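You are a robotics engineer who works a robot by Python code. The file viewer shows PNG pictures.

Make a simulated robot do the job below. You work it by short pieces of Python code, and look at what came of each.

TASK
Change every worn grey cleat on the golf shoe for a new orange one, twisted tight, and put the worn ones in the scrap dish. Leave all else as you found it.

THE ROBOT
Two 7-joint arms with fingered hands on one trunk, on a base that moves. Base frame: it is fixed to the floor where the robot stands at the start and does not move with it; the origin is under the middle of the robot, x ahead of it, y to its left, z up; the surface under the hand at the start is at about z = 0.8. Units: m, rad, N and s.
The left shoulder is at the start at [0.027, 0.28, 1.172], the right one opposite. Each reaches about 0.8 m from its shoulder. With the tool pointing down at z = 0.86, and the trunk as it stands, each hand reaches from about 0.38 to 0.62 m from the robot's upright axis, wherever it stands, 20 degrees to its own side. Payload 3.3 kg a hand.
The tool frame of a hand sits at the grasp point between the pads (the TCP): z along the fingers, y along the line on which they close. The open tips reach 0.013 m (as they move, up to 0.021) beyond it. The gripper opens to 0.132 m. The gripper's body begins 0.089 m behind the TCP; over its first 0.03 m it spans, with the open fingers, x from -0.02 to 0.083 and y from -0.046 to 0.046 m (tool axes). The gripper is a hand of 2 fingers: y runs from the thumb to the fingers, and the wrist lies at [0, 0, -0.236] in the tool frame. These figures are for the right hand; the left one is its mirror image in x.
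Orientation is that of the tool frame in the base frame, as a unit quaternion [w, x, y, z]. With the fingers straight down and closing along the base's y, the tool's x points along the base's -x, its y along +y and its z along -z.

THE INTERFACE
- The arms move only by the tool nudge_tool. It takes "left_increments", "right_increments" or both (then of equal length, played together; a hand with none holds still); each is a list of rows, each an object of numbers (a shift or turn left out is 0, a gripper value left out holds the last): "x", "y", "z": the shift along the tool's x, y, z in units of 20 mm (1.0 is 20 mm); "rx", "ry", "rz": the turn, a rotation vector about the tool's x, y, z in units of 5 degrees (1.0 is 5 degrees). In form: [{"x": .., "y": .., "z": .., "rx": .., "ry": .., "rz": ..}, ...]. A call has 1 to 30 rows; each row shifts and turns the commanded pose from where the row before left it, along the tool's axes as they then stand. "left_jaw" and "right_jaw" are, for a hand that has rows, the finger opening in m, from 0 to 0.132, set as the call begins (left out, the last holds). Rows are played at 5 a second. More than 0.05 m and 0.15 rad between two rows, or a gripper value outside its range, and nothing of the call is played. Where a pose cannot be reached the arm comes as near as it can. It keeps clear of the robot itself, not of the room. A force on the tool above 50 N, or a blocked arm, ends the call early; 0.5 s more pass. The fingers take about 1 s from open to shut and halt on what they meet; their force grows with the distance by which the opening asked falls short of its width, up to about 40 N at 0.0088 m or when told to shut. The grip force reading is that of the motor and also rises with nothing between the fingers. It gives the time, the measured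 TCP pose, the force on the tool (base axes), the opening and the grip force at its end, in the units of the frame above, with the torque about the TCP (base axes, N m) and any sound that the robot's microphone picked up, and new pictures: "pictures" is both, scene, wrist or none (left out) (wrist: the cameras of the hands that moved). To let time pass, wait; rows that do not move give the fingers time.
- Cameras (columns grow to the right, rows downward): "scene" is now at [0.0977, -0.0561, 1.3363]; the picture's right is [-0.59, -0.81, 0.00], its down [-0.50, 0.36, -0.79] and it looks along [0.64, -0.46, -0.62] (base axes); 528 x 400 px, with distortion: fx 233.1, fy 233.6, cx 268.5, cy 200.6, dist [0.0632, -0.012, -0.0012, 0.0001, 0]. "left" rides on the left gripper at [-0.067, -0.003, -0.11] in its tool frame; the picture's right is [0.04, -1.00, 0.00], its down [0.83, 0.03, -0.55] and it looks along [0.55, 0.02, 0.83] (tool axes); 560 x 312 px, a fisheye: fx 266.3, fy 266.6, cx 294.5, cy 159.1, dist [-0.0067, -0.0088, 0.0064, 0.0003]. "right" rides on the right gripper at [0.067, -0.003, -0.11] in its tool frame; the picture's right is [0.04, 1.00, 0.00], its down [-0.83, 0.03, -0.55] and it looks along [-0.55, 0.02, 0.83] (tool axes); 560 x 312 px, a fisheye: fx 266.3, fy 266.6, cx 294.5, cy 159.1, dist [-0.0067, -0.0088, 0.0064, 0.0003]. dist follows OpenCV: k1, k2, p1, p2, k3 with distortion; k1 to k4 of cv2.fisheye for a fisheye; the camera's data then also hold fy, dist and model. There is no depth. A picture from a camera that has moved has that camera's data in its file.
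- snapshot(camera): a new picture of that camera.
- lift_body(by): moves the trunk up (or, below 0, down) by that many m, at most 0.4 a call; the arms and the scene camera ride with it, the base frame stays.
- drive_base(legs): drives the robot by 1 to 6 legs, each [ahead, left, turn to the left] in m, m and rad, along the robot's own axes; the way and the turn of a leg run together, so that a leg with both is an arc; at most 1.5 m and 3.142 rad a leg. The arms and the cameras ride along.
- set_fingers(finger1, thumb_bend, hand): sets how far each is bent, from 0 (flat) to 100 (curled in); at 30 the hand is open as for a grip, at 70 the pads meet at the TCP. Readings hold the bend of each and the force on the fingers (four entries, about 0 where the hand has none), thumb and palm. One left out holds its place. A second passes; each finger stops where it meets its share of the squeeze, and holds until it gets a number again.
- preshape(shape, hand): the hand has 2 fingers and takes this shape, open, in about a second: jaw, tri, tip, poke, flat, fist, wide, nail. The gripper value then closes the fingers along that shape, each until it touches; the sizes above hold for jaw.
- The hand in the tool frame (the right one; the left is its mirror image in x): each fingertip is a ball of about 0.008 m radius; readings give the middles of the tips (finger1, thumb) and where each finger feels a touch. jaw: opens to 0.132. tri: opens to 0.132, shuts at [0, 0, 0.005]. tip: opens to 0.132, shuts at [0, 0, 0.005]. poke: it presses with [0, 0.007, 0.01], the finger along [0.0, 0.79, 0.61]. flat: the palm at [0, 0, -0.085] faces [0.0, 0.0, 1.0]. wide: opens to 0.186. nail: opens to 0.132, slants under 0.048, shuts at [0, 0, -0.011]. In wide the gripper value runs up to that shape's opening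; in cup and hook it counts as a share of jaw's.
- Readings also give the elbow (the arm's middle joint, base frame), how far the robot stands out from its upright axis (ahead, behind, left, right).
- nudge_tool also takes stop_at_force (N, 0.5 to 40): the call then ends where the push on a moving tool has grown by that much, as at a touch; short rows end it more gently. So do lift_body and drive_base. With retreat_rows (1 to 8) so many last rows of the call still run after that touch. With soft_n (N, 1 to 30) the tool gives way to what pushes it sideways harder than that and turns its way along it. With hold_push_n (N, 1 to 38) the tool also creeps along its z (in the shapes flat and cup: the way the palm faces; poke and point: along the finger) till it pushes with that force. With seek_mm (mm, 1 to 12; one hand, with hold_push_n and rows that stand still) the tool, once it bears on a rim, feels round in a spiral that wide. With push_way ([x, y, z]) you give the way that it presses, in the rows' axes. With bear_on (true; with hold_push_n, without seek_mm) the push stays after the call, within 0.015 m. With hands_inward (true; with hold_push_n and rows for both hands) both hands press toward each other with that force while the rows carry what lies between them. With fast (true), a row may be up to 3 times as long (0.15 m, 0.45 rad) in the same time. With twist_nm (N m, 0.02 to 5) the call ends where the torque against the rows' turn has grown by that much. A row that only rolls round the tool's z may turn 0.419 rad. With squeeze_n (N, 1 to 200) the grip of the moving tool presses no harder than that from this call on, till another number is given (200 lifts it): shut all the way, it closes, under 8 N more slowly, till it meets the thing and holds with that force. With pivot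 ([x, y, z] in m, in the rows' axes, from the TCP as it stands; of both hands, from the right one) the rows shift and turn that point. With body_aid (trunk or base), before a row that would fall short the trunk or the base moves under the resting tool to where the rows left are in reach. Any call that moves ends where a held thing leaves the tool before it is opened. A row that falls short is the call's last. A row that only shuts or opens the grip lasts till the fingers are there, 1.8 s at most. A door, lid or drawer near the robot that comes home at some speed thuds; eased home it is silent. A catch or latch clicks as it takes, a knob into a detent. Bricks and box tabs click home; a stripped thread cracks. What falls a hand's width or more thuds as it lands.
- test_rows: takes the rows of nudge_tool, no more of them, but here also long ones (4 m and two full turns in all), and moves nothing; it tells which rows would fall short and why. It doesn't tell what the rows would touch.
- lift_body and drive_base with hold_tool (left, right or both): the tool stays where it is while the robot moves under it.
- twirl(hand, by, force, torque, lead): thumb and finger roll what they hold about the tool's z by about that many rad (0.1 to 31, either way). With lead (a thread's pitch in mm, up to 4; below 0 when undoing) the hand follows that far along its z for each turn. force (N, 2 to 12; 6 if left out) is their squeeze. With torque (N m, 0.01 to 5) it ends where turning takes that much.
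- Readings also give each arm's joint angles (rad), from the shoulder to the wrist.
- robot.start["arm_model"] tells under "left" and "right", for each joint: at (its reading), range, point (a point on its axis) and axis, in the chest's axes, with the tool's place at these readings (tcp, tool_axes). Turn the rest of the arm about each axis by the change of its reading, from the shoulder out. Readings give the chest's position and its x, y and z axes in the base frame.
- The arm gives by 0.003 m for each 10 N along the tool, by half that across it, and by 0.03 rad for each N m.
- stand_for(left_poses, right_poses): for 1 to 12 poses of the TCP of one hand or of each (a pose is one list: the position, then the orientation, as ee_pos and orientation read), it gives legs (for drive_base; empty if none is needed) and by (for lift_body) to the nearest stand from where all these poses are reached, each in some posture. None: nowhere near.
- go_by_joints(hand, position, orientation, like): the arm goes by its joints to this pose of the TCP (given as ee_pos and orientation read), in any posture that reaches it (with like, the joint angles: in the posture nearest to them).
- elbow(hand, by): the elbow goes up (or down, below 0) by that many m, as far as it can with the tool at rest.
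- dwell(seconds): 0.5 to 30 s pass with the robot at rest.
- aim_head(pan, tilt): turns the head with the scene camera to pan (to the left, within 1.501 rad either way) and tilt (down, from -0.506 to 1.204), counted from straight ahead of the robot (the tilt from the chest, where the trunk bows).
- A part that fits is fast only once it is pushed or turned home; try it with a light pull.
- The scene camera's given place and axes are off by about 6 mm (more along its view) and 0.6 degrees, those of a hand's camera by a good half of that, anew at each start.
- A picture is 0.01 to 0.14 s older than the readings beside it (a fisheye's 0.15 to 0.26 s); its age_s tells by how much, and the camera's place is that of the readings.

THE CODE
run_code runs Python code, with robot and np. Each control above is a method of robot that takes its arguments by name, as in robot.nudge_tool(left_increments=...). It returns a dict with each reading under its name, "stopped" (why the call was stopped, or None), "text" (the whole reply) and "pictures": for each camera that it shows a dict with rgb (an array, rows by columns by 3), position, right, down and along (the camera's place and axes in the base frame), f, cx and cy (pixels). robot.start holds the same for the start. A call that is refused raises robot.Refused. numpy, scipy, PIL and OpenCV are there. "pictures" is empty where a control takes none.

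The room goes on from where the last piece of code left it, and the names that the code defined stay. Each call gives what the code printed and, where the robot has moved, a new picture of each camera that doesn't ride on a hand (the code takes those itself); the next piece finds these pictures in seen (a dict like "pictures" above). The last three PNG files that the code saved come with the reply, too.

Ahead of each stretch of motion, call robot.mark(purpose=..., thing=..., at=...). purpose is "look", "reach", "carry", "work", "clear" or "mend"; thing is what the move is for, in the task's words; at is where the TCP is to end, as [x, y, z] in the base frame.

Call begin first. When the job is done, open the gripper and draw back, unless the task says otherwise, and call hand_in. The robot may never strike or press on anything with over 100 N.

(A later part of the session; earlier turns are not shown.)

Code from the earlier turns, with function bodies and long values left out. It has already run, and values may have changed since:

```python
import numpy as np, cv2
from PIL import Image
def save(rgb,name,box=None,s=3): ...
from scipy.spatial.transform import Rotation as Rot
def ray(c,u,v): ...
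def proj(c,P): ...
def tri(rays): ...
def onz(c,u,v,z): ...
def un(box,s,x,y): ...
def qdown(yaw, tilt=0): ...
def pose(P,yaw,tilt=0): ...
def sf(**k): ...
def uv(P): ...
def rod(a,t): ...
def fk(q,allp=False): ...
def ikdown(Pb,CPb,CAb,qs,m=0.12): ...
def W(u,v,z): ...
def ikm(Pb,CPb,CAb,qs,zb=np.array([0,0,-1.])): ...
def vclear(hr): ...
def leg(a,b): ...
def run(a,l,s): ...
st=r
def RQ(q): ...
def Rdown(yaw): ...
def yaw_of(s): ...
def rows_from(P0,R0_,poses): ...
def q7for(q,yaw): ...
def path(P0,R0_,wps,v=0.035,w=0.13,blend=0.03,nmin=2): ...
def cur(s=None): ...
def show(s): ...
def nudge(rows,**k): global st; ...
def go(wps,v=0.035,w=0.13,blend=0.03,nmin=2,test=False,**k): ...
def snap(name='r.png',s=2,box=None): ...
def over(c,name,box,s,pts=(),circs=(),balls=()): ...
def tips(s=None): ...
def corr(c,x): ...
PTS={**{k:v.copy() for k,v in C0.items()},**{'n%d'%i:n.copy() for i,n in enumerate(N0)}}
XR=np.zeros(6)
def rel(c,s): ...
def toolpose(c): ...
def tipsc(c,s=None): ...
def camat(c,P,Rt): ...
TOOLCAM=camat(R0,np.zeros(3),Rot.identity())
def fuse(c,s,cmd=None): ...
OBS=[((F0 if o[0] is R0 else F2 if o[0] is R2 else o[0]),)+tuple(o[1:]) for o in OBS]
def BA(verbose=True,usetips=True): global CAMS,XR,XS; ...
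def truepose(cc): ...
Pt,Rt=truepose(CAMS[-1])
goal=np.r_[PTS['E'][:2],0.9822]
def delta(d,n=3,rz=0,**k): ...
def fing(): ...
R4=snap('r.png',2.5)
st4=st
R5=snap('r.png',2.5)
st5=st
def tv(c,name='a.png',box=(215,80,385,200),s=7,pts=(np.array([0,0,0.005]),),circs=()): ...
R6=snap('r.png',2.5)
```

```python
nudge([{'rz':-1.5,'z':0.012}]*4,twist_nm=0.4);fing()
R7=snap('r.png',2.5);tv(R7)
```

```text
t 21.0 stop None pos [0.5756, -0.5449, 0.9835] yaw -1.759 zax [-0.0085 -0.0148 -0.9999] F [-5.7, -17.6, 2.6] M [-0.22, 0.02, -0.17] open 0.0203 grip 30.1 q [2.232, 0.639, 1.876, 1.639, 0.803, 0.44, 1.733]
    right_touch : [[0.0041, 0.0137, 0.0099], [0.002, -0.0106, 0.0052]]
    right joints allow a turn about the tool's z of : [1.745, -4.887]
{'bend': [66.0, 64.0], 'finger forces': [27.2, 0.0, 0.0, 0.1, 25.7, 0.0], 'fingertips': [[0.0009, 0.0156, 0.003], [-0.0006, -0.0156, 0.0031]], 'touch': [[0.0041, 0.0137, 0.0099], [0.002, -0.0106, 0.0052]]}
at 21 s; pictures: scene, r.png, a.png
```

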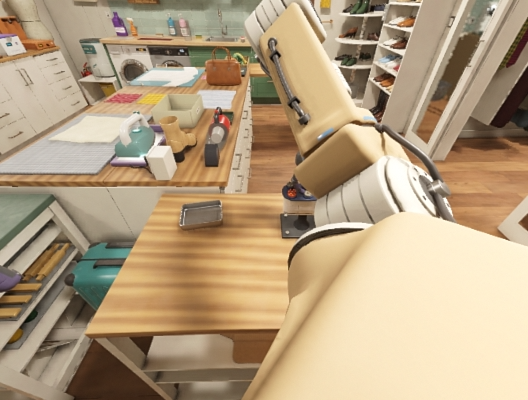

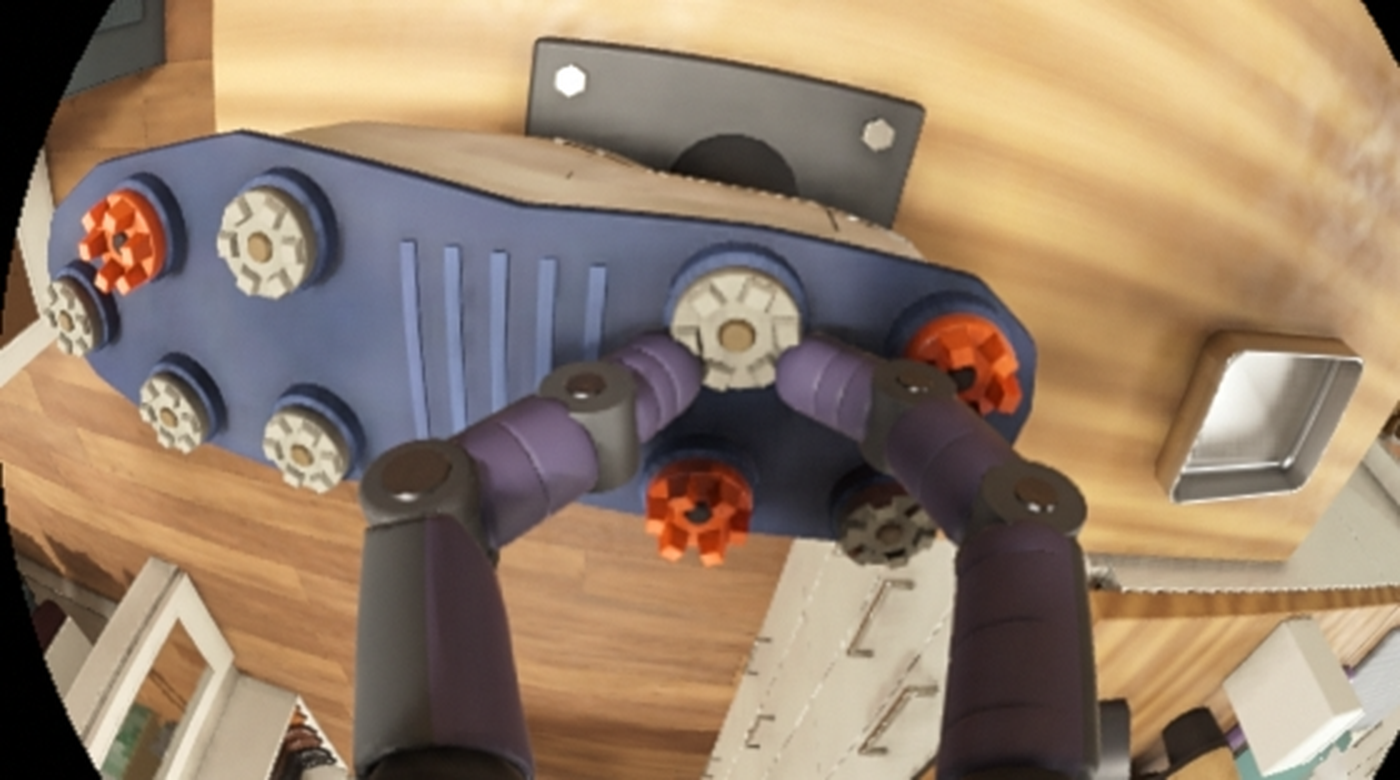

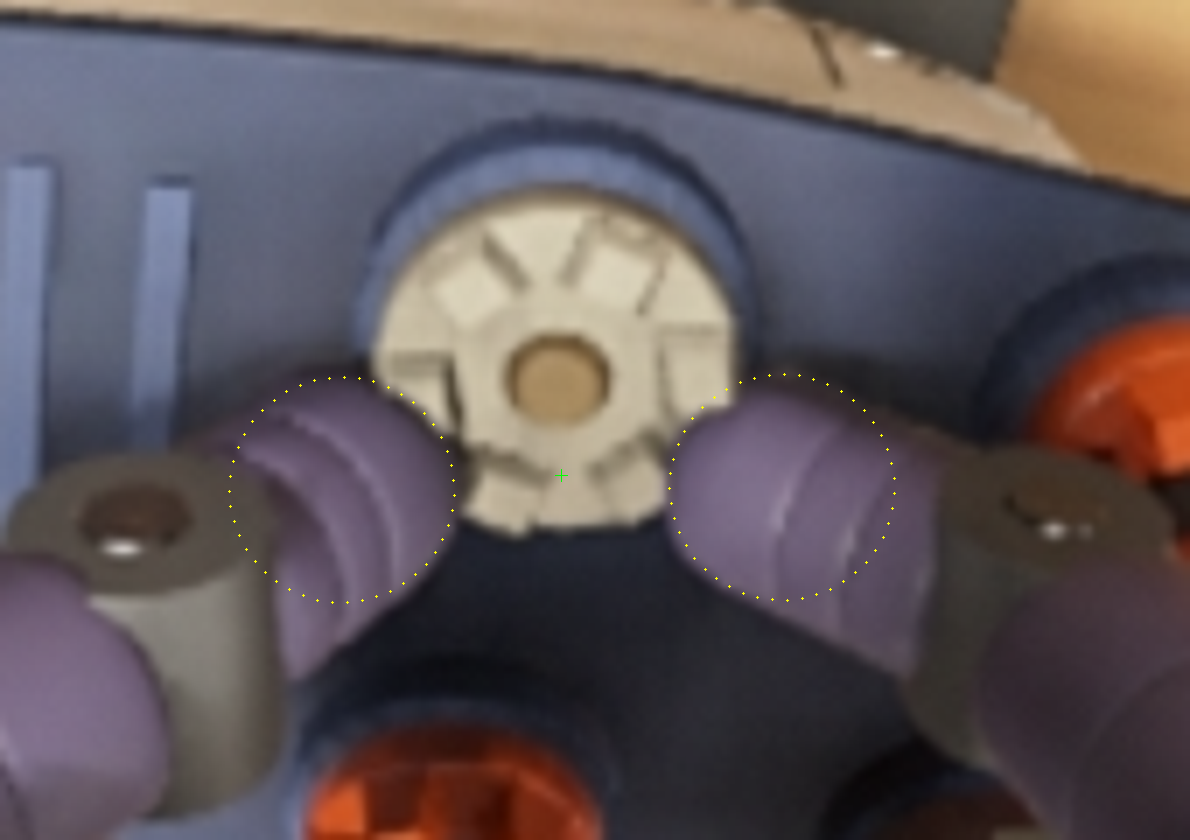

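```python
st7=st
def topdown(c,P,half=0.02,n=300,yaw=0):
    g=np.linspace(-half,half,n);X,Y=np.meshgrid(g,-g)
    ca,sa=np.cos(yaw),np.sin(yaw)
    Q=np.stack([P[0]+ca*X.ravel()-sa*Y.ravel(),P[1]+sa*X.ravel()+ca*Y.ravel(),np.full(n*n,P[2])],1)
    m=proj(c,Q).reshape(n,n,2).astype(np.float32)
    return cv2.remap(np.asarray(c['rgb']).astype(np.uint8),m[...,0],m[...,1],cv2.INTER_CUBIC)
def norm(im):
    im=im.astype(float);return np.clip(im*150/np.percentile(im[100:200,100:200],70),0,255).astype(np.uint8)
ims=[]
for c,q in ((R4,(571,469)),(R5,(560,482)),(R6,(571,465)),(R7,(558,381))):
    cc=corr(c,XR);P=onz(cc,*un((215,80),7,*q),0.9772);print(P);ims.append(norm(topdown(cc,P,0.017,400)))
Image.fromarray(np.vstack([np.hstack(ims[:2]),np.hstack(ims[2:])])).save('a.png')
```

```text
[ 0.5779 -0.535   0.9772]
[ 0.5771 -0.5353  0.9772]
[ 0.5766 -0.5353  0.9772]
[ 0.5771 -0.5355  0.9772]
at 21 s; pictures: a.png
```

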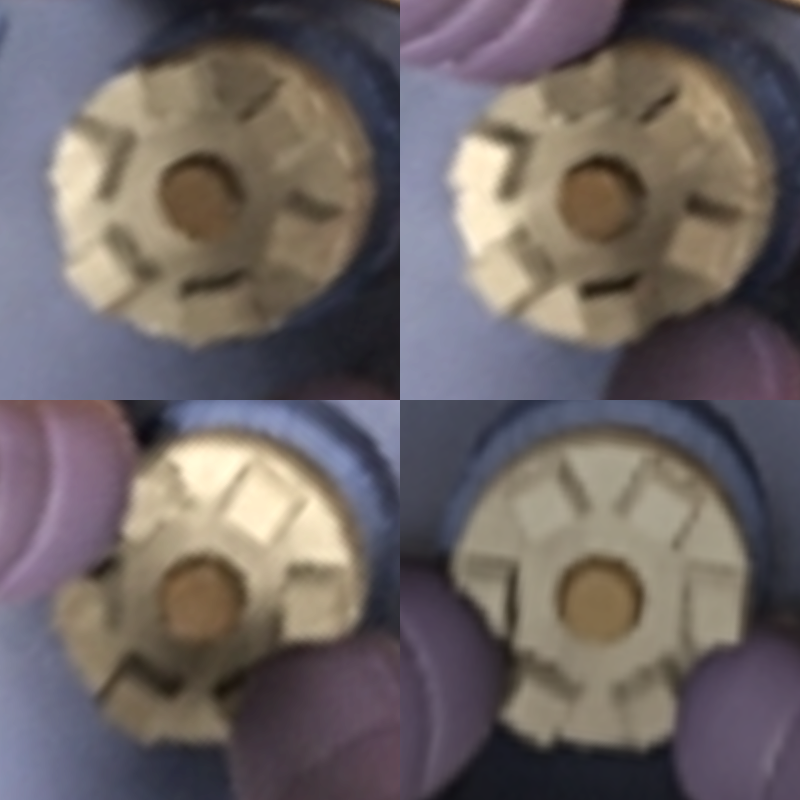

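```python
F4,F5,F6,F7=fuse(R4,st4),fuse(R5,st5),fuse(R6,R6 and {'right_ee_pos':[0.5759,-0.5362,0.984],'right_orientation':[float(x) for x in np.roll(toolpose(R6)[1].as_quat(),1)]}),fuse(R7,st7)
add={0:(F4,{'E':(739,367),'o3':(932,218),'F':(1049,377),'o2':(881,496),'C':(612,674),'n0':(300,120),'n1':(243,68),'n2':(194,21),'n3':(346,44)}),
1:(F5,{'E':(737,372),'o3':(933,221),'F':(1050,382),'o2':(881,502),'C':(609,678),'n0':(296,120),'n1':(240,69),'n2':(190,22),'n3':(342,44)}),
2:(F6,{'E':(741,366),'o3':(973,294),'o2':(812,530),'D':(349,476),'o1':(249,518),'A':(241,593)}),
3:(F7,{'E':(737,336),'o3':(961,378),'o2':(700,513),'F':(888,533),'D':(259,248),'o1':(120,241),'A':(66,320),'B':(168,417),'C':(301,453)})}
def blob(c,u,v,rad):
    """centre of the button: best radial-edge ellipse near (u,v)"""
    return u,v
def refine(c,P,r=0.0033,search=0.0012,z=None):
    # find centre of small circle of radius r in plane z by edge strength
    from scipy.ndimage import map_coordinates,gaussian_filter
    im=np.asarray(c['rgb']).astype(float);a=np.linspace(0,2*np.pi,36,endpoint=False);e=np.stack([np.cos(a),np.sin(a),0*a],1)
    def samp(Q):
        q=proj(c,Q);return np.stack([map_coordinates(im[...,k],[q[:,1],q[:,0]],order=1,mode='nearest') for k in range(3)],1)
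    best=None
    for dx in np.linspace(-search,search,13):
        for dy in np.linspace(-search,search,13):
            Q=P+[dx,dy,0];s=np.sqrt(np.linalg.norm(samp(Q+(r-0.0006)*e)-samp(Q+(r+0.0006)*e),axis=1)).mean()
            if best is None or s>best[0]: best=(s,Q)
    return best[1]
for i,(c,d) in add.items():
    for k,q in d.items(): OBS.append((c,'r',k,un((0,0),2.5,*q),0.45))
BA()
for c in CAMS[-5:]: print(truepose(c)[0],truepose(c)[1].apply([0,0,1]))
over(CAMS[-1],'a.png',(0,40,200,210),6,pts=[PTS[k] for k in 'ABCD'],circs=[(PTS[k]+[0,0,dz],r_) for k in 'ABCD' for dz,r_ in((-0.002,0.012),(-0.006,0.012),(-0.006,0.0145),(-0.011,0.0145))])
save(R7['rgb'],'b.png',(0,40,200,210),6)
```

```text
XR [-0.0006 -0.0024 -0.0022 -0.0024  0.0035  0.008 ] [0.0005 0.0004 0.001  0.0018 0.0021 0.003 ]
XS [-0.0011 -0.0011 -0.0036 -0.0025 -0.0025 -0.0059] rms 0.8256529384393477
A [ 0.3783 -0.4916  0.9767] [ 0.5269 -0.3274  0.9767] [0.0007 0.0006 0.001 ]
B [ 0.4074 -0.5309  0.9765] [ 0.5679 -0.354   0.9765] [0.0007 0.0006 0.001 ]
C [ 0.4554 -0.5504  0.9764] [ 0.6197 -0.3554  0.9764] [0.0006 0.0005 0.001 ]
D [ 0.4756 -0.4949  0.9766] [ 0.6192 -0.2963  0.9766] [0.0006 0.0005 0.001 ]
E [ 0.5762 -0.5361  0.9759] [ 0.7278 -0.2996  0.9759] [0.0005 0.0004 0.001 ]
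F [ 0.6058 -0.6002  0.9758] [ 0.778  -0.3492  0.9758] [0.0006 0.0007 0.001 ]
n0 [ 0.5246 -0.3322  0.8161] [ 0.6079 -0.1267  0.8161] [0.0008 0.0008 0.0014]
n1 [ 0.5401 -0.2896  0.8161] [ 0.6075 -0.0815  0.8161] [0.0009 0.001  0.0014]
n2 [ 0.556  -0.2473  0.8161] [ 0.6074 -0.0362  0.8161] [0.001  0.0011 0.0014]
n3 [ 0.567  -0.3477  0.8162] [ 0.653  -0.1264  0.8162] [0.0008 0.0008 0.0014]
n4 [ 0.5833 -0.3052  0.8161] [ 0.6533 -0.0809  0.8161] [0.0013 0.0012 0.0014]
n5 [ 0.5986 -0.2624  0.8161] [ 0.6526 -0.0354  0.8161] [0.0015 0.0013 0.0014]
o1 [ 0.4264 -0.4789  0.9772] [ 0.5674 -0.2986  0.9772] [0.0007 0.0006 0.001 ]
o2 [ 0.5596 -0.5832  0.9767] [ 0.7288 -0.3495  0.9767] [0.0005 0.0006 0.001 ]
o3 [ 0.6227 -0.5544  0.9748] [ 0.7777 -0.3004  0.9748] [0.0005 0.0006 0.001 ]
[('o3', 7, array([0.9, 4.9])), ('A', 7, array([-0.7, -2.2])), ('F', 8, array([0.4, 2.5])), ('B', 8, array([-0.4, -2.4]))]
[[-0.0004  0.0001 -0.    ]
 [-0.0001 -0.0001 -0.0001]
 [ 0.     -0.0005 -0.0001]
 [ 0.0001  0.0001  0.    ]
 [ 0.0002  0.      0.0013]
 [ 0.0003  0.0004 -0.0006]
 [ 0.0001 -0.0002 -0.0008]
 [-0.0003  0.     -0.0002]
 [-0.0006 -0.0005  0.0002]]
[ 0.5768 -0.5345  1.0026] [ 0.0001 -0.0019 -1.    ]
[ 0.5773 -0.5355  0.9842] [ 0.0003 -0.0007 -1.    ]
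[ 0.5774 -0.536   0.982 ] [ 0.001  -0.0008 -1.    ]
[ 0.5756 -0.5353  0.9836] [-0.001  -0.0089 -1.    ]
[ 0.5754 -0.5433  0.9832] [-0.0072 -0.0155 -0.9999]
at 21 s; pictures: a.png, b.png
```

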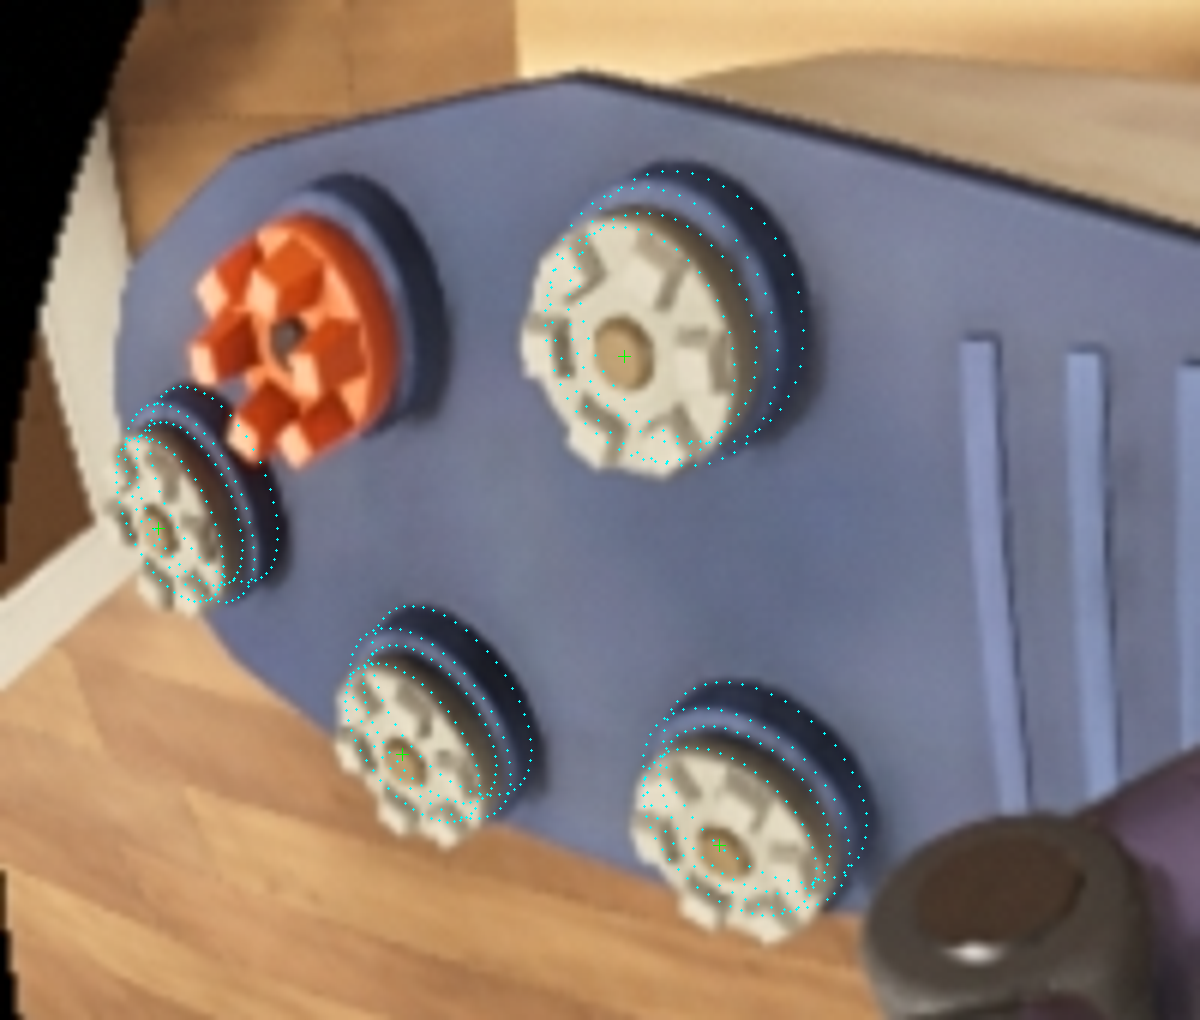

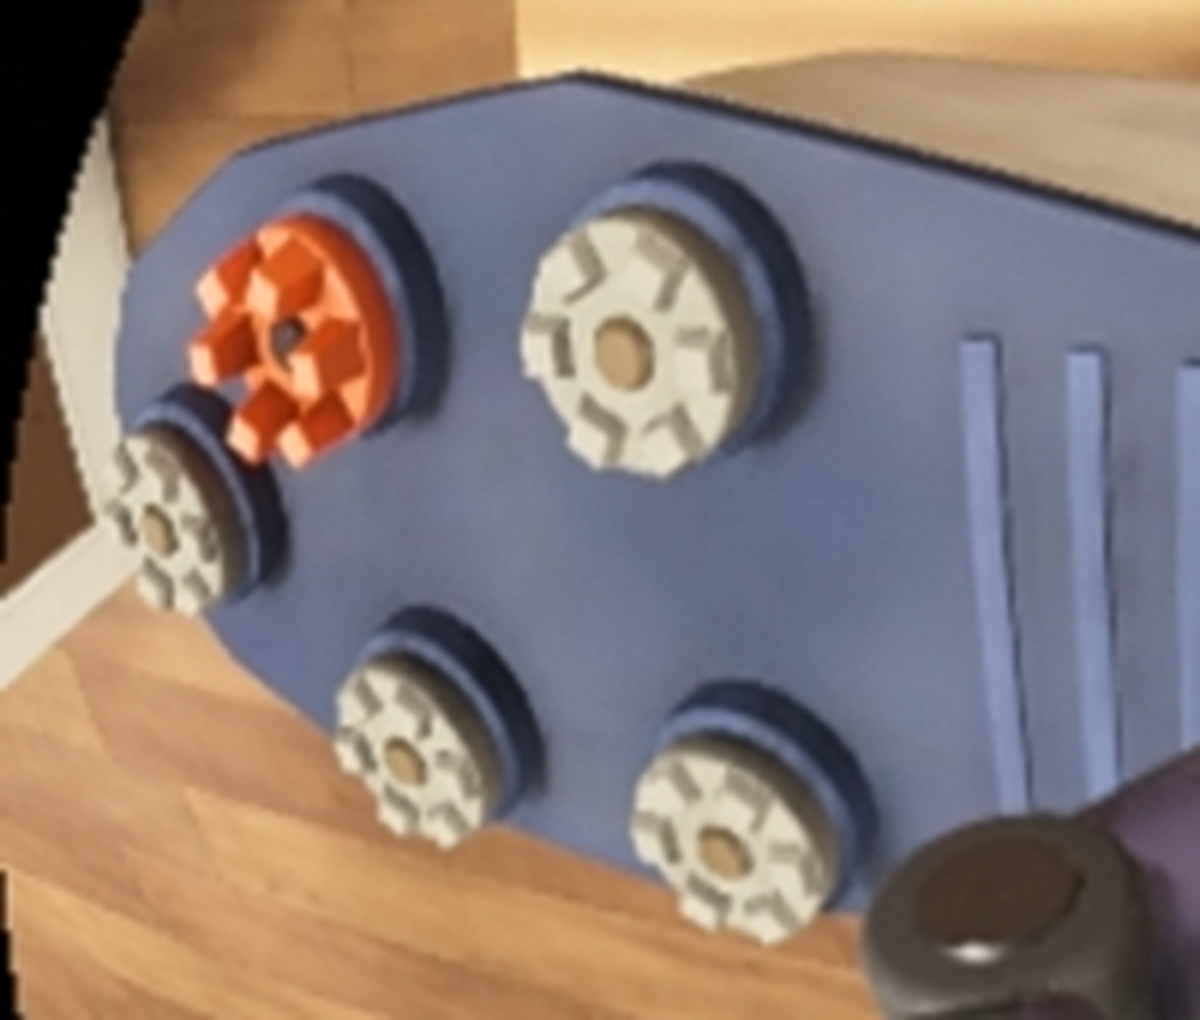

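```python
OBS=[o for o in OBS if not (o[0] is F6 and o[2]=='o3')]
robot.mark(purpose='mend',thing='worn grey cleat',at=[0.5762,-0.5361,0.981])
nudge([{},{}],right_jaw=0.032);fing()
R8=snap('r.png',2.5);tv(R8);st8=st
```

```text
t 22.7 stop None pos [0.5732, -0.5418, 0.9836] yaw -1.758 zax [-0.0011 -0.0113 -0.9999] F [-1.5, 2.0, 3.0] M [-0.02, -0.13, 0.07] open 0.0301 grip 0.0 q [2.232, 0.651, 1.881, 1.621, 0.805, 0.452, 1.737]
    left_mean force : [0.27, -0.03, 0.02]
    right_mean force : [-2.15, -4.34, 4.15]
    right_touch : [[-0.0013, 0.0367, -0.0002], None]
    right joints allow a turn about the tool's z of : [1.745, -5.061]
{'bend': [61.0, 61.0], 'finger forces': [4.2, 0.1, 0.0, 0.0, 0.1, 0.0], 'fingertips': [[0.0003, 0.0213, 0.005], [0.0004, -0.0237, 0.0044]], 'touch': [[-0.0013, 0.0367, -0.0002], None]}
at 23 s; pictures: scene, r.png, a.png
```

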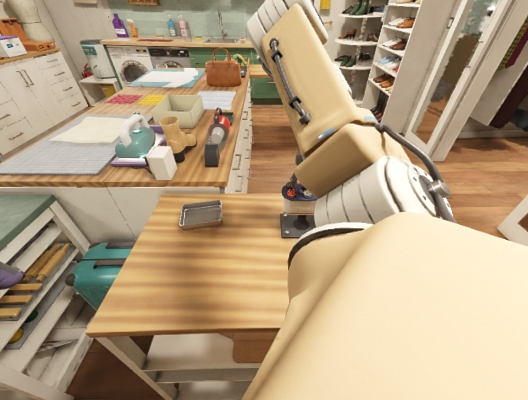

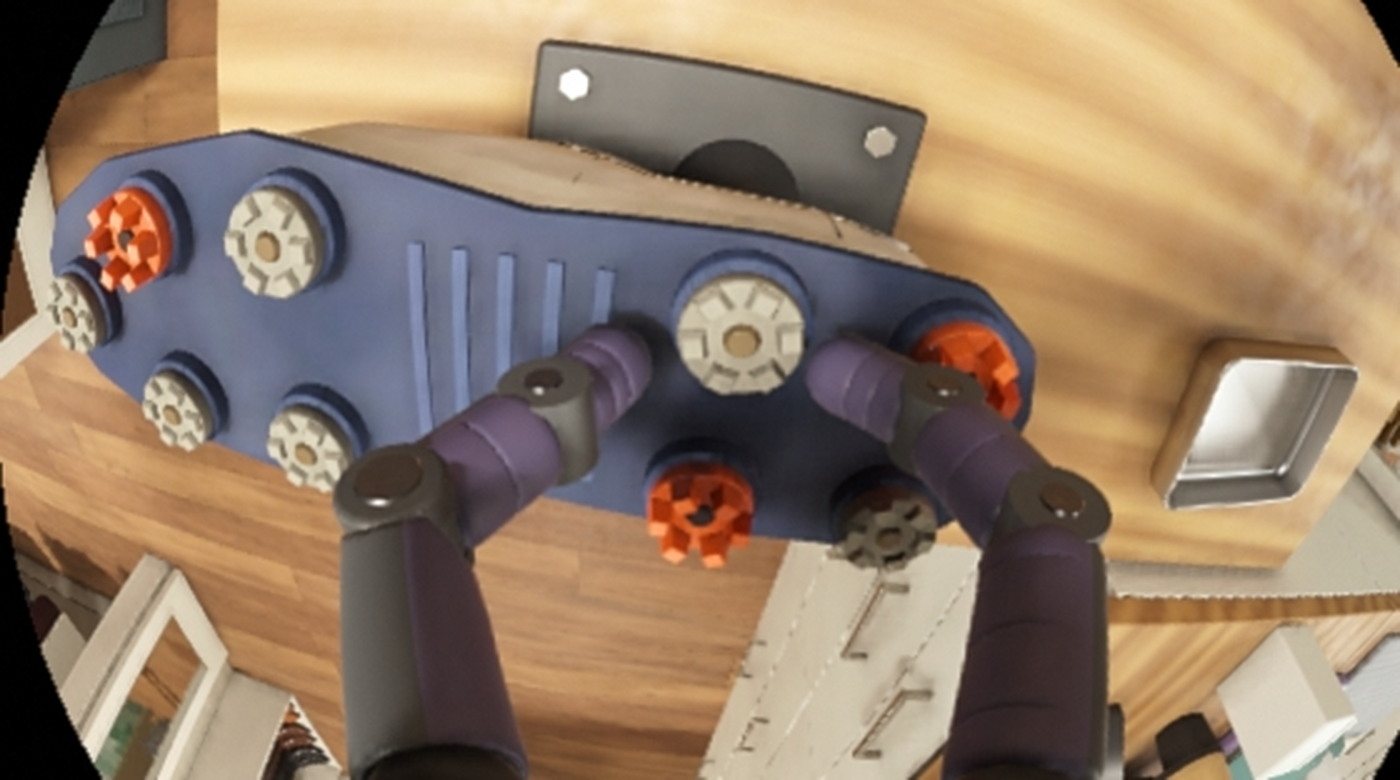

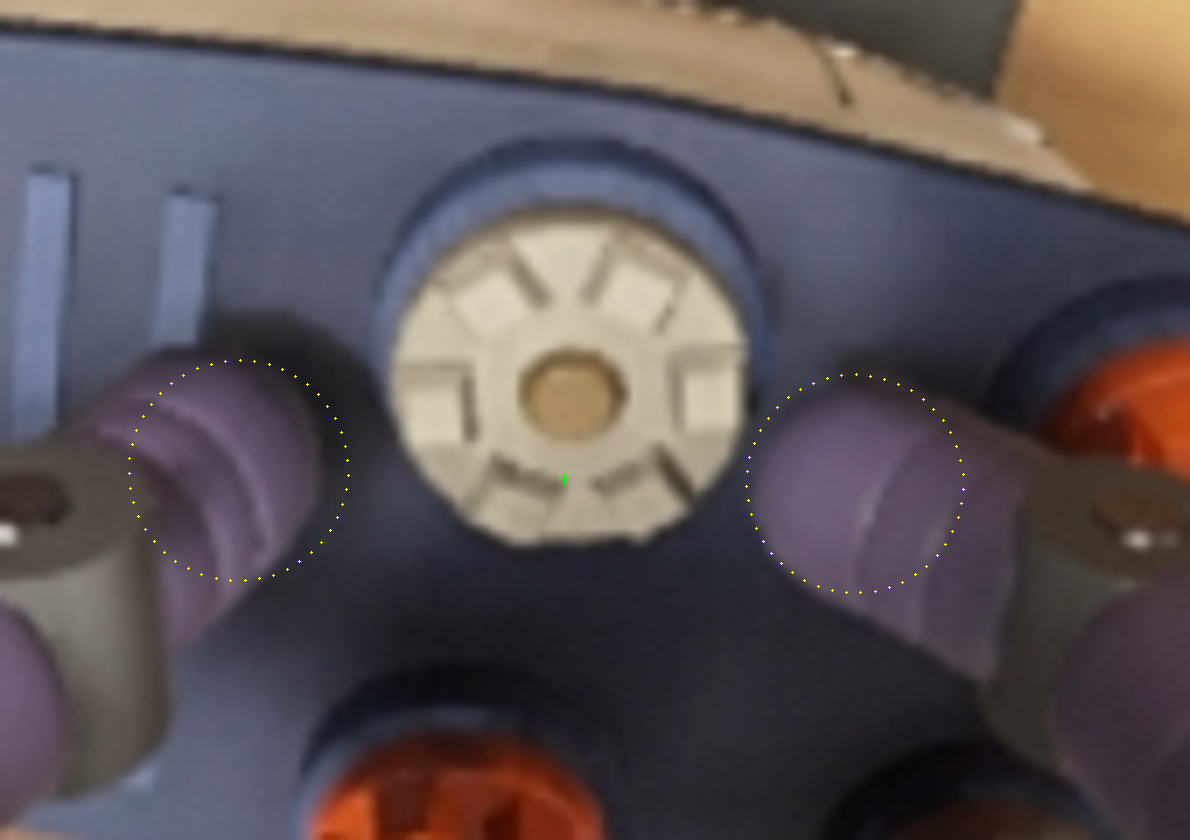

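```python
print(st['text'])
F8=fuse(R8,st8)
for k,q in {'E':(741,341),'o2':(703,515),'F':(889,537),'D':(266,248),'o1':(126,239),'A':(69,317),'B':(171,414),'C':(305,452)}.items(): OBS.append((F8,'r',k,un((0,0),2.5,*q),0.45))
BA()
for c in CAMS[-6:]: print(truepose(c)[0],truepose(c)[1].apply([0,0,1]))
cs=[(PTS['E']+[0,0,dz],r_) for dz,r_ in((-0.0017,0.012),(-0.0055,0.012),(-0.0057,0.0148),(-0.0113,0.0148))]
over(CAMS[-1],'a.png',(255,90,335,170),10,pts=[PTS['E']],circs=cs)
over(CAMS[-5],'b.png',(255,100,335,180),10,pts=[PTS['E']],circs=cs)
```

```text
time_s: 22.7
left_ee_pos: [1.1001, -0.1595, 1.2676]
left_orientation: [0.0, 0.383, 0.924, 0.002]
left_force: [0.0, -1.1, -0.4]
left_mean force: [0.27, -0.03, 0.02]
left_moment: [0.01, -0.02, 0.0]
left_opening: 0.132
left_grip_force: 0.1
left_shape: jaw
left_bend: [30.0, 30.0]
left_finger forces: [0.0, 0.1, 0.0, 0.0, 0.0, 0.0]
left_fingertips: [[0.0002, 0.0743, 0.0044], [-0.0003, -0.0748, 0.0057]]
left_joint angles: [2.827, -0.276, -2.079, 1.349, -0.728, 1.34, -1.208]
left_elbow: [1.1317, 0.1012, 1.5273]
right_ee_pos: [0.5732, -0.5418, 0.9836]
right_orientation: [0.004, 0.77, 0.638, -0.004]
right_force: [-1.5, 2.0, 3.0]
right_mean force: [-2.15, -4.34, 4.15]
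right_moment: [-0.02, -0.13, 0.07]
right_opening: 0.0301
right_grip_force: 0.0
right_shape: jaw
right_bend: [61.0, 61.0]
right_finger forces: [4.2, 0.1, 0.0, 0.0, 0.1, 0.0]
right_fingertips: [[0.0003, 0.0213, 0.005], [0.0004, -0.0237, 0.0044]]
right_touch: [[-0.0013, 0.0367, -0.0002], -]
right_joint angles: [2.232, 0.651, 1.881, 1.621, 0.805, 0.452, 1.737]
right_elbow: [0.7237, -0.4195, 1.3947]
right joints allow a turn about the tool's z of: [1.745, -5.061]
trunk travel left (down, up): [-0.553, 0.207]
robot x, y, heading: [0.9218, 0.0596, -0.787]
stands out: [0.374, 0.304, 0.341, 0.717]
chest position: [0.9205, 0.0529, 1.2718]
chest axes: [[0.7068, -0.7073, -0.0119], [0.7074, 0.7068, 0.0027], [0.0065, -0.0103, 0.9999]]
head pan, tilt: [-1.152, 0.7]
XR [-0.0002 -0.0023 -0.0015 -0.0019  0.002   0.0062] [0.0005 0.0004 0.001  0.0017 0.0021 0.0029]
XS [-0.0012 -0.0007 -0.002  -0.0017 -0.0019 -0.0063] rms 0.7113064415395245
A [ 0.3785 -0.4914  0.9765] [ 0.527  -0.3271  0.9765] [0.0007 0.0006 0.0009]
B [ 0.4076 -0.531   0.9764] [ 0.5681 -0.354   0.9764] [0.0007 0.0005 0.0009]
C [ 0.4556 -0.5506  0.9762] [ 0.6199 -0.3555  0.9762] [0.0006 0.0004 0.0009]
D [ 0.4757 -0.4949  0.9765] [ 0.6192 -0.2962  0.9765] [0.0005 0.0004 0.0009]
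E [ 0.576  -0.5363  0.9758] [ 0.7277 -0.2998  0.9758] [0.0004 0.0004 0.0009]
F [ 0.6055 -0.5999  0.9758] [ 0.7776 -0.349   0.9758] [0.0005 0.0006 0.0009]
n0 [ 0.5242 -0.3327  0.8166] [ 0.6077 -0.1274  0.8166] [0.0008 0.0008 0.0014]
n1 [ 0.5397 -0.2902  0.8166] [ 0.6072 -0.0822  0.8166] [0.0009 0.001  0.0014]
n2 [ 0.5554 -0.2479  0.8166] [ 0.6071 -0.037   0.8166] [0.001  0.0011 0.0014]
n3 [ 0.5665 -0.3482  0.8167] [ 0.6527 -0.1271  0.8167] [0.0007 0.0008 0.0014]
n4 [ 0.5827 -0.3058  0.8166] [ 0.653  -0.0817  0.8166] [0.0013 0.0012 0.0014]
n5 [ 0.5979 -0.2631  0.8166] [ 0.6522 -0.0364  0.8166] [0.0014 0.0013 0.0014]
o1 [ 0.4266 -0.4787  0.9769] [ 0.5676 -0.2984  0.9769] [0.0006 0.0005 0.0009]
o2 [ 0.5596 -0.5831  0.9766] [ 0.7288 -0.3494  0.9766] [0.0005 0.0006 0.001 ]
o3 [ 0.6222 -0.5542  0.9758] [ 0.7773 -0.3004  0.9758] [0.0005 0.0006 0.001 ]
[('E', 7, array([2.7, 2.2])), ('A', 7, array([-0.7, -2.7])), ('F', 8, array([0. , 2.5])), ('B', 8, array([-0.1, -2.3])), ('E', 9, array([ 0.6, -3. ]))]
[[-0.0003  0.     -0.0002]
 [-0.0001 -0.0001 -0.    ]
 [ 0.     -0.0005  0.0002]
 [ 0.0001  0.0001  0.    ]
 [ 0.0002  0.0001  0.0016]
 [ 0.0003  0.0005 -0.0004]
 [ 0.0001  0.     -0.0005]
 [-0.0006 -0.0006 -0.0008]
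 [-0.0008 -0.0005 -0.0001]
 [ 0.001   0.0007  0.0001]]
[ 0.5765 -0.5346  1.0025] [ 0.0001 -0.002  -1.    ]
[ 0.5771 -0.5356  0.9841] [ 0.0004 -0.0007 -1.    ]
[ 0.5771 -0.5361  0.9819] [ 0.0011 -0.0008 -1.    ]
[ 0.5759 -0.5345  0.9838] [-0.0012 -0.0088 -1.    ]
[ 0.5753 -0.5431  0.9833] [-0.0064 -0.0157 -0.9999]
[ 0.5745 -0.5417  0.9845] [-0.0028 -0.012  -0.9999]
at 23 s; pictures: a.png, b.png
```

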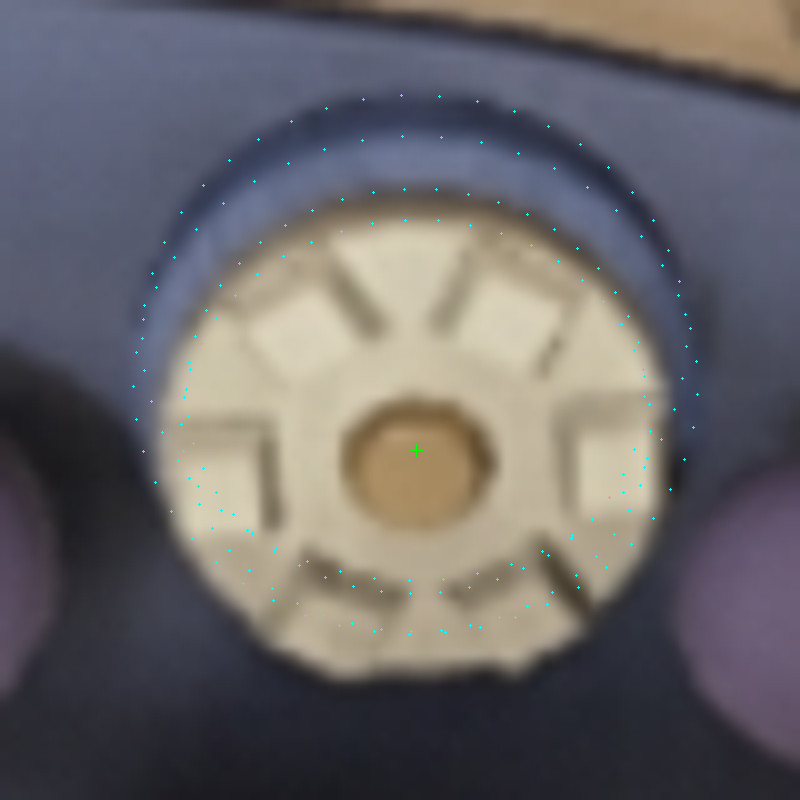

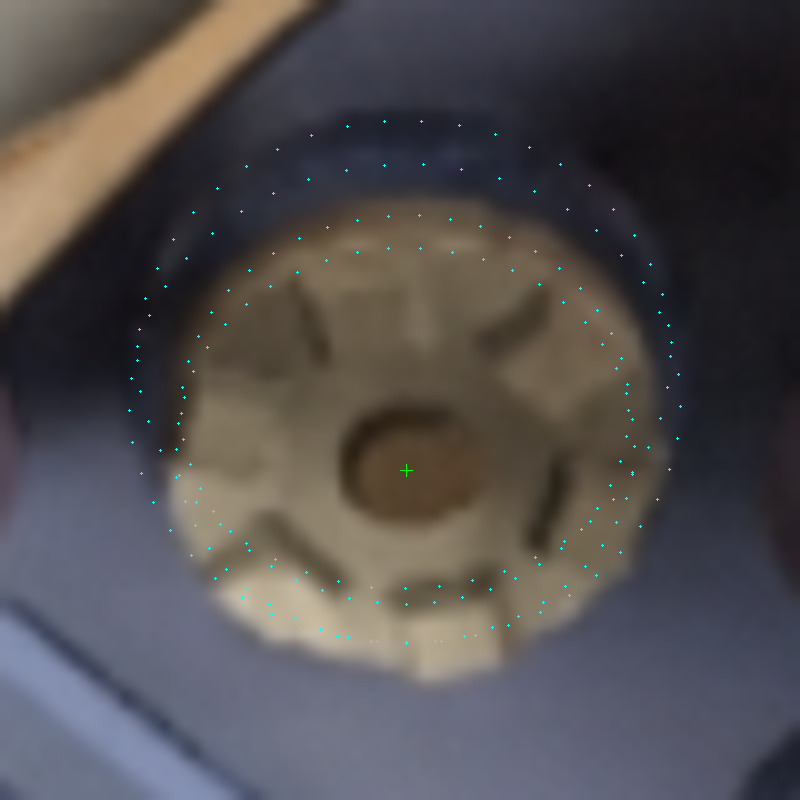

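```python
Pt,Rt=truepose(CAMS[-1])
def goto(Pt,Rt,wps,v=0.035,w=0.13,blend=0.03,nmin=2,extra=0,test=False,**k):
    rows=rows_from(Pt,Rt,path(Pt,Rt,wps,v,w,blend,nmin))+[{}]*extra
    if test: print(len(rows),robot.test_rows(right_increments=rows)['text']);return
    return nudge(rows,**k)
goal=np.r_[PTS['E'][:2],0.982]
goto(Pt,Rt,[(np.r_[0.5*(Pt[:2]+goal[:2]),0.987],Rdown(-1.48)),(goal,Rdown(-1.2))],blend=0.005,extra=1);fing()
R9=snap('r.png',2.5);tv(R9);st9=st
```

```text
t 24.6 stop None pos [0.5786, -0.5311, 0.9779] yaw -1.201 zax [ 0.0041  0.0166 -0.9999] F [0.1, -0.1, -0.1] M [0.0, 0.05, -0.01] open 0.0331 grip 0.0 q [2.131, 0.628, 1.836, 1.628, 0.942, 0.414, 1.23]
    right joints allow a turn about the tool's z of : [2.269, -4.363]
{'bend': [60.0, 60.0], 'finger forces': [0.0, 0.0, 0.1, 0.0, 0.2, 0.0], 'fingertips': [[-0.0004, 0.0243, 0.0047], [-0.0006, -0.0249, 0.004]]}
at 25 s; pictures: scene, r.png, a.png
```

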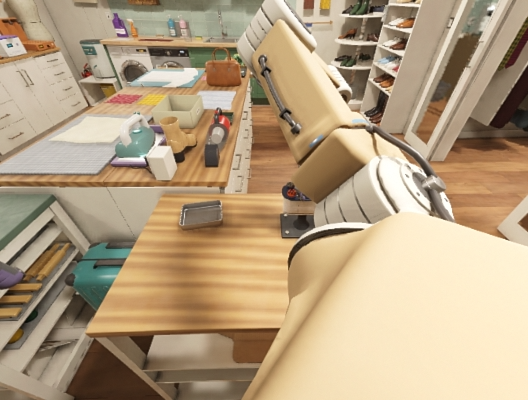

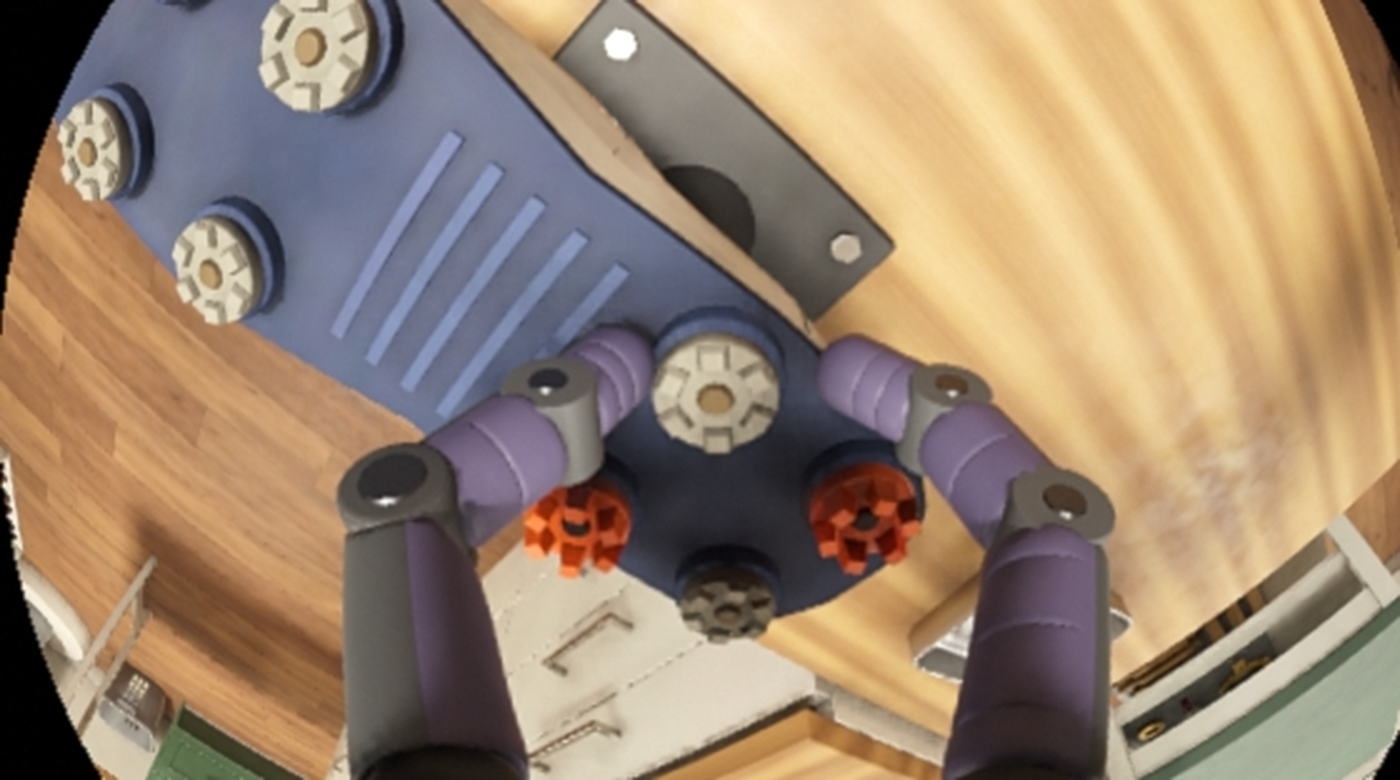

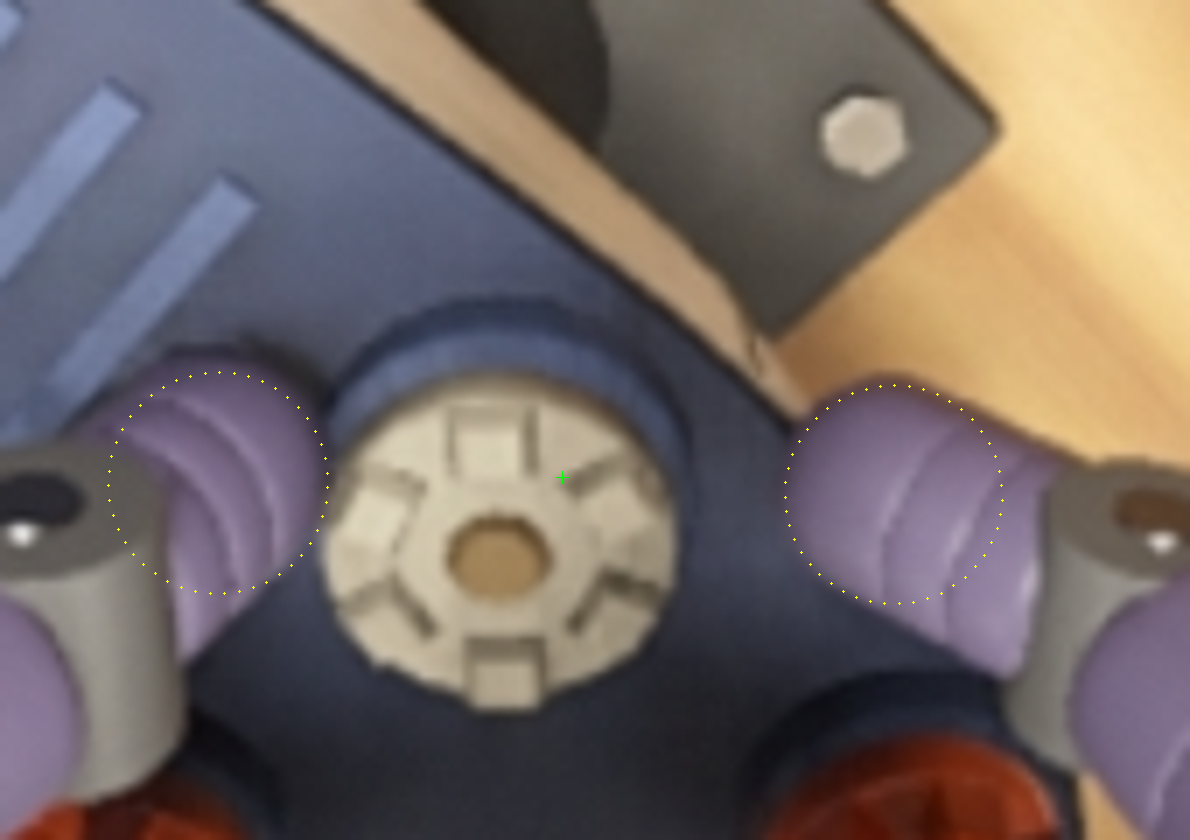

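```python
F9=fuse(R9,st9)
for k,q in {'o2':(577,527),'F':(729,612),'D':(309,46),'B':(87,152),'C':(209,276),'o3':(866,518)}.items(): OBS.append((F9,'r',k,un((0,0),2.5,*q),0.45 if k[0]!='o' else 0.9))
OBS=[o for o in OBS if not (o[2]=='E' and any(o[0] is c for c in (F6,F7,F8)))]
PTS['Eb']=PTS['E'].copy()
OBS+=[(F8,'r','Eb',un((255,90),10,417,470),0.3),(F9,'r','Eb',un((215,80),7,499,560),0.3)]
BA()
for c in CAMS[-7:]: print(truepose(c)[0],truepose(c)[1].apply([0,0,1]))
Pt,Rt=truepose(CAMS[-1]);print('cleat in tool',Rt.inv().apply(PTS['E']-Pt))
cs=[(PTS['E']+[0,0,dz],r_) for dz,r_ in((-0.0017,0.013),(-0.0055,0.013),(-0.0057,0.015),(-0.0113,0.015))]
over(CAMS[-1],'a.png',(245,110,325,190),10,pts=[PTS['E']],circs=cs)
cs=[(PTS['D']+[0,0,dz],r_) for dz,r_ in((-0.0017,0.013),(-0.0055,0.013),(-0.0057,0.015),(-0.0113,0.015))]
over(CAMS[-1],'b.png',(90,0,170,60),10,pts=[PTS['D']],circs=cs)
```

```text
XR [-0.0005 -0.0024 -0.0021 -0.0021  0.0033  0.0061] [0.0004 0.0004 0.0009 0.0016 0.0021 0.0028]
XS [-0.0015 -0.0007 -0.003  -0.0019 -0.0019 -0.0065] rms 0.5954816971558294
A [ 0.3785 -0.4913  0.9766] [ 0.527  -0.327   0.9766] [0.0007 0.0006 0.0009]
B [ 0.4076 -0.531   0.9764] [ 0.5682 -0.354   0.9764] [0.0006 0.0005 0.0009]
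C [ 0.4556 -0.5507  0.9764] [ 0.62   -0.3556  0.9764] [0.0006 0.0004 0.0009]
D [ 0.4759 -0.4945  0.9767] [ 0.6193 -0.2959  0.9767] [0.0005 0.0004 0.0009]
E [ 0.5764 -0.5362  0.9759] [ 0.728  -0.2995  0.9759] [0.0004 0.0004 0.0009]
Eb [ 0.576  -0.5365  0.9776] [ 0.7278 -0.3     0.9776] [0.0004 0.0008 0.0014]
F [ 0.6058 -0.6001  0.9758] [ 0.778  -0.3491  0.9758] [0.0005 0.0006 0.0009]
n0 [ 0.5244 -0.3323  0.8163] [ 0.6077 -0.127   0.8163] [0.0008 0.0008 0.0014]
n1 [ 0.5398 -0.2898  0.8163] [ 0.6072 -0.0817  0.8163] [0.0009 0.0009 0.0014]
n2 [ 0.5556 -0.2474  0.8163] [ 0.6071 -0.0365  0.8163] [0.001  0.0011 0.0014]
n3 [ 0.5667 -0.3478  0.8164] [ 0.6528 -0.1266  0.8164] [0.0007 0.0008 0.0014]
n4 [ 0.583  -0.3053  0.8163] [ 0.6531 -0.0811  0.8163] [0.0013 0.0011 0.0014]
n5 [ 0.5982 -0.2624  0.8163] [ 0.6523 -0.0356  0.8163] [0.0014 0.0013 0.0014]
o1 [ 0.4266 -0.4786  0.9771] [ 0.5675 -0.2982  0.9771] [0.0006 0.0005 0.0009]
o2 [ 0.5597 -0.5833  0.9765] [ 0.7289 -0.3495  0.9765] [0.0004 0.0005 0.0009]
o3 [ 0.6226 -0.5542  0.9758] [ 0.7776 -0.3002  0.9758] [0.0004 0.0005 0.001 ]
[('F', 8, array([0.1, 2.3])), ('B', 8, array([ 0. , -2.3]))]
[[-0.0002  0.0002 -0.    ]
 [-0.0001 -0.0001 -0.0001]
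 [ 0.0001 -0.0006  0.0001]
 [ 0.0001  0.0001  0.    ]
 [ 0.0003 -0.      0.0016]
 [ 0.0004  0.0004 -0.0004]
 [ 0.0002 -0.0001 -0.0005]
 [-0.0011 -0.001  -0.0005]
 [-0.0005 -0.0005  0.0001]
 [ 0.0011  0.0009  0.0004]
 [-0.0006  0.0001 -0.0011]]
[ 0.5767 -0.5347  1.0024] [ 0.0001 -0.002  -1.    ]
[ 0.5772 -0.5356  0.984 ] [ 0.0004 -0.0007 -1.    ]
[ 0.5773 -0.5362  0.9818] [ 0.0011 -0.0008 -1.    ]
[ 0.5756 -0.5341  0.9833] [-0.0015 -0.0087 -1.    ]
[ 0.5755 -0.5433  0.9832] [-0.0062 -0.0157 -0.9999]
[ 0.5746 -0.542   0.9843] [-0.0025 -0.012  -0.9999]
[ 0.5784 -0.5301  0.9795] [ 0.003   0.0161 -0.9999]
cleat in tool [-0.0049 -0.0041  0.0034]
at 25 s; pictures: a.png, b.png
```

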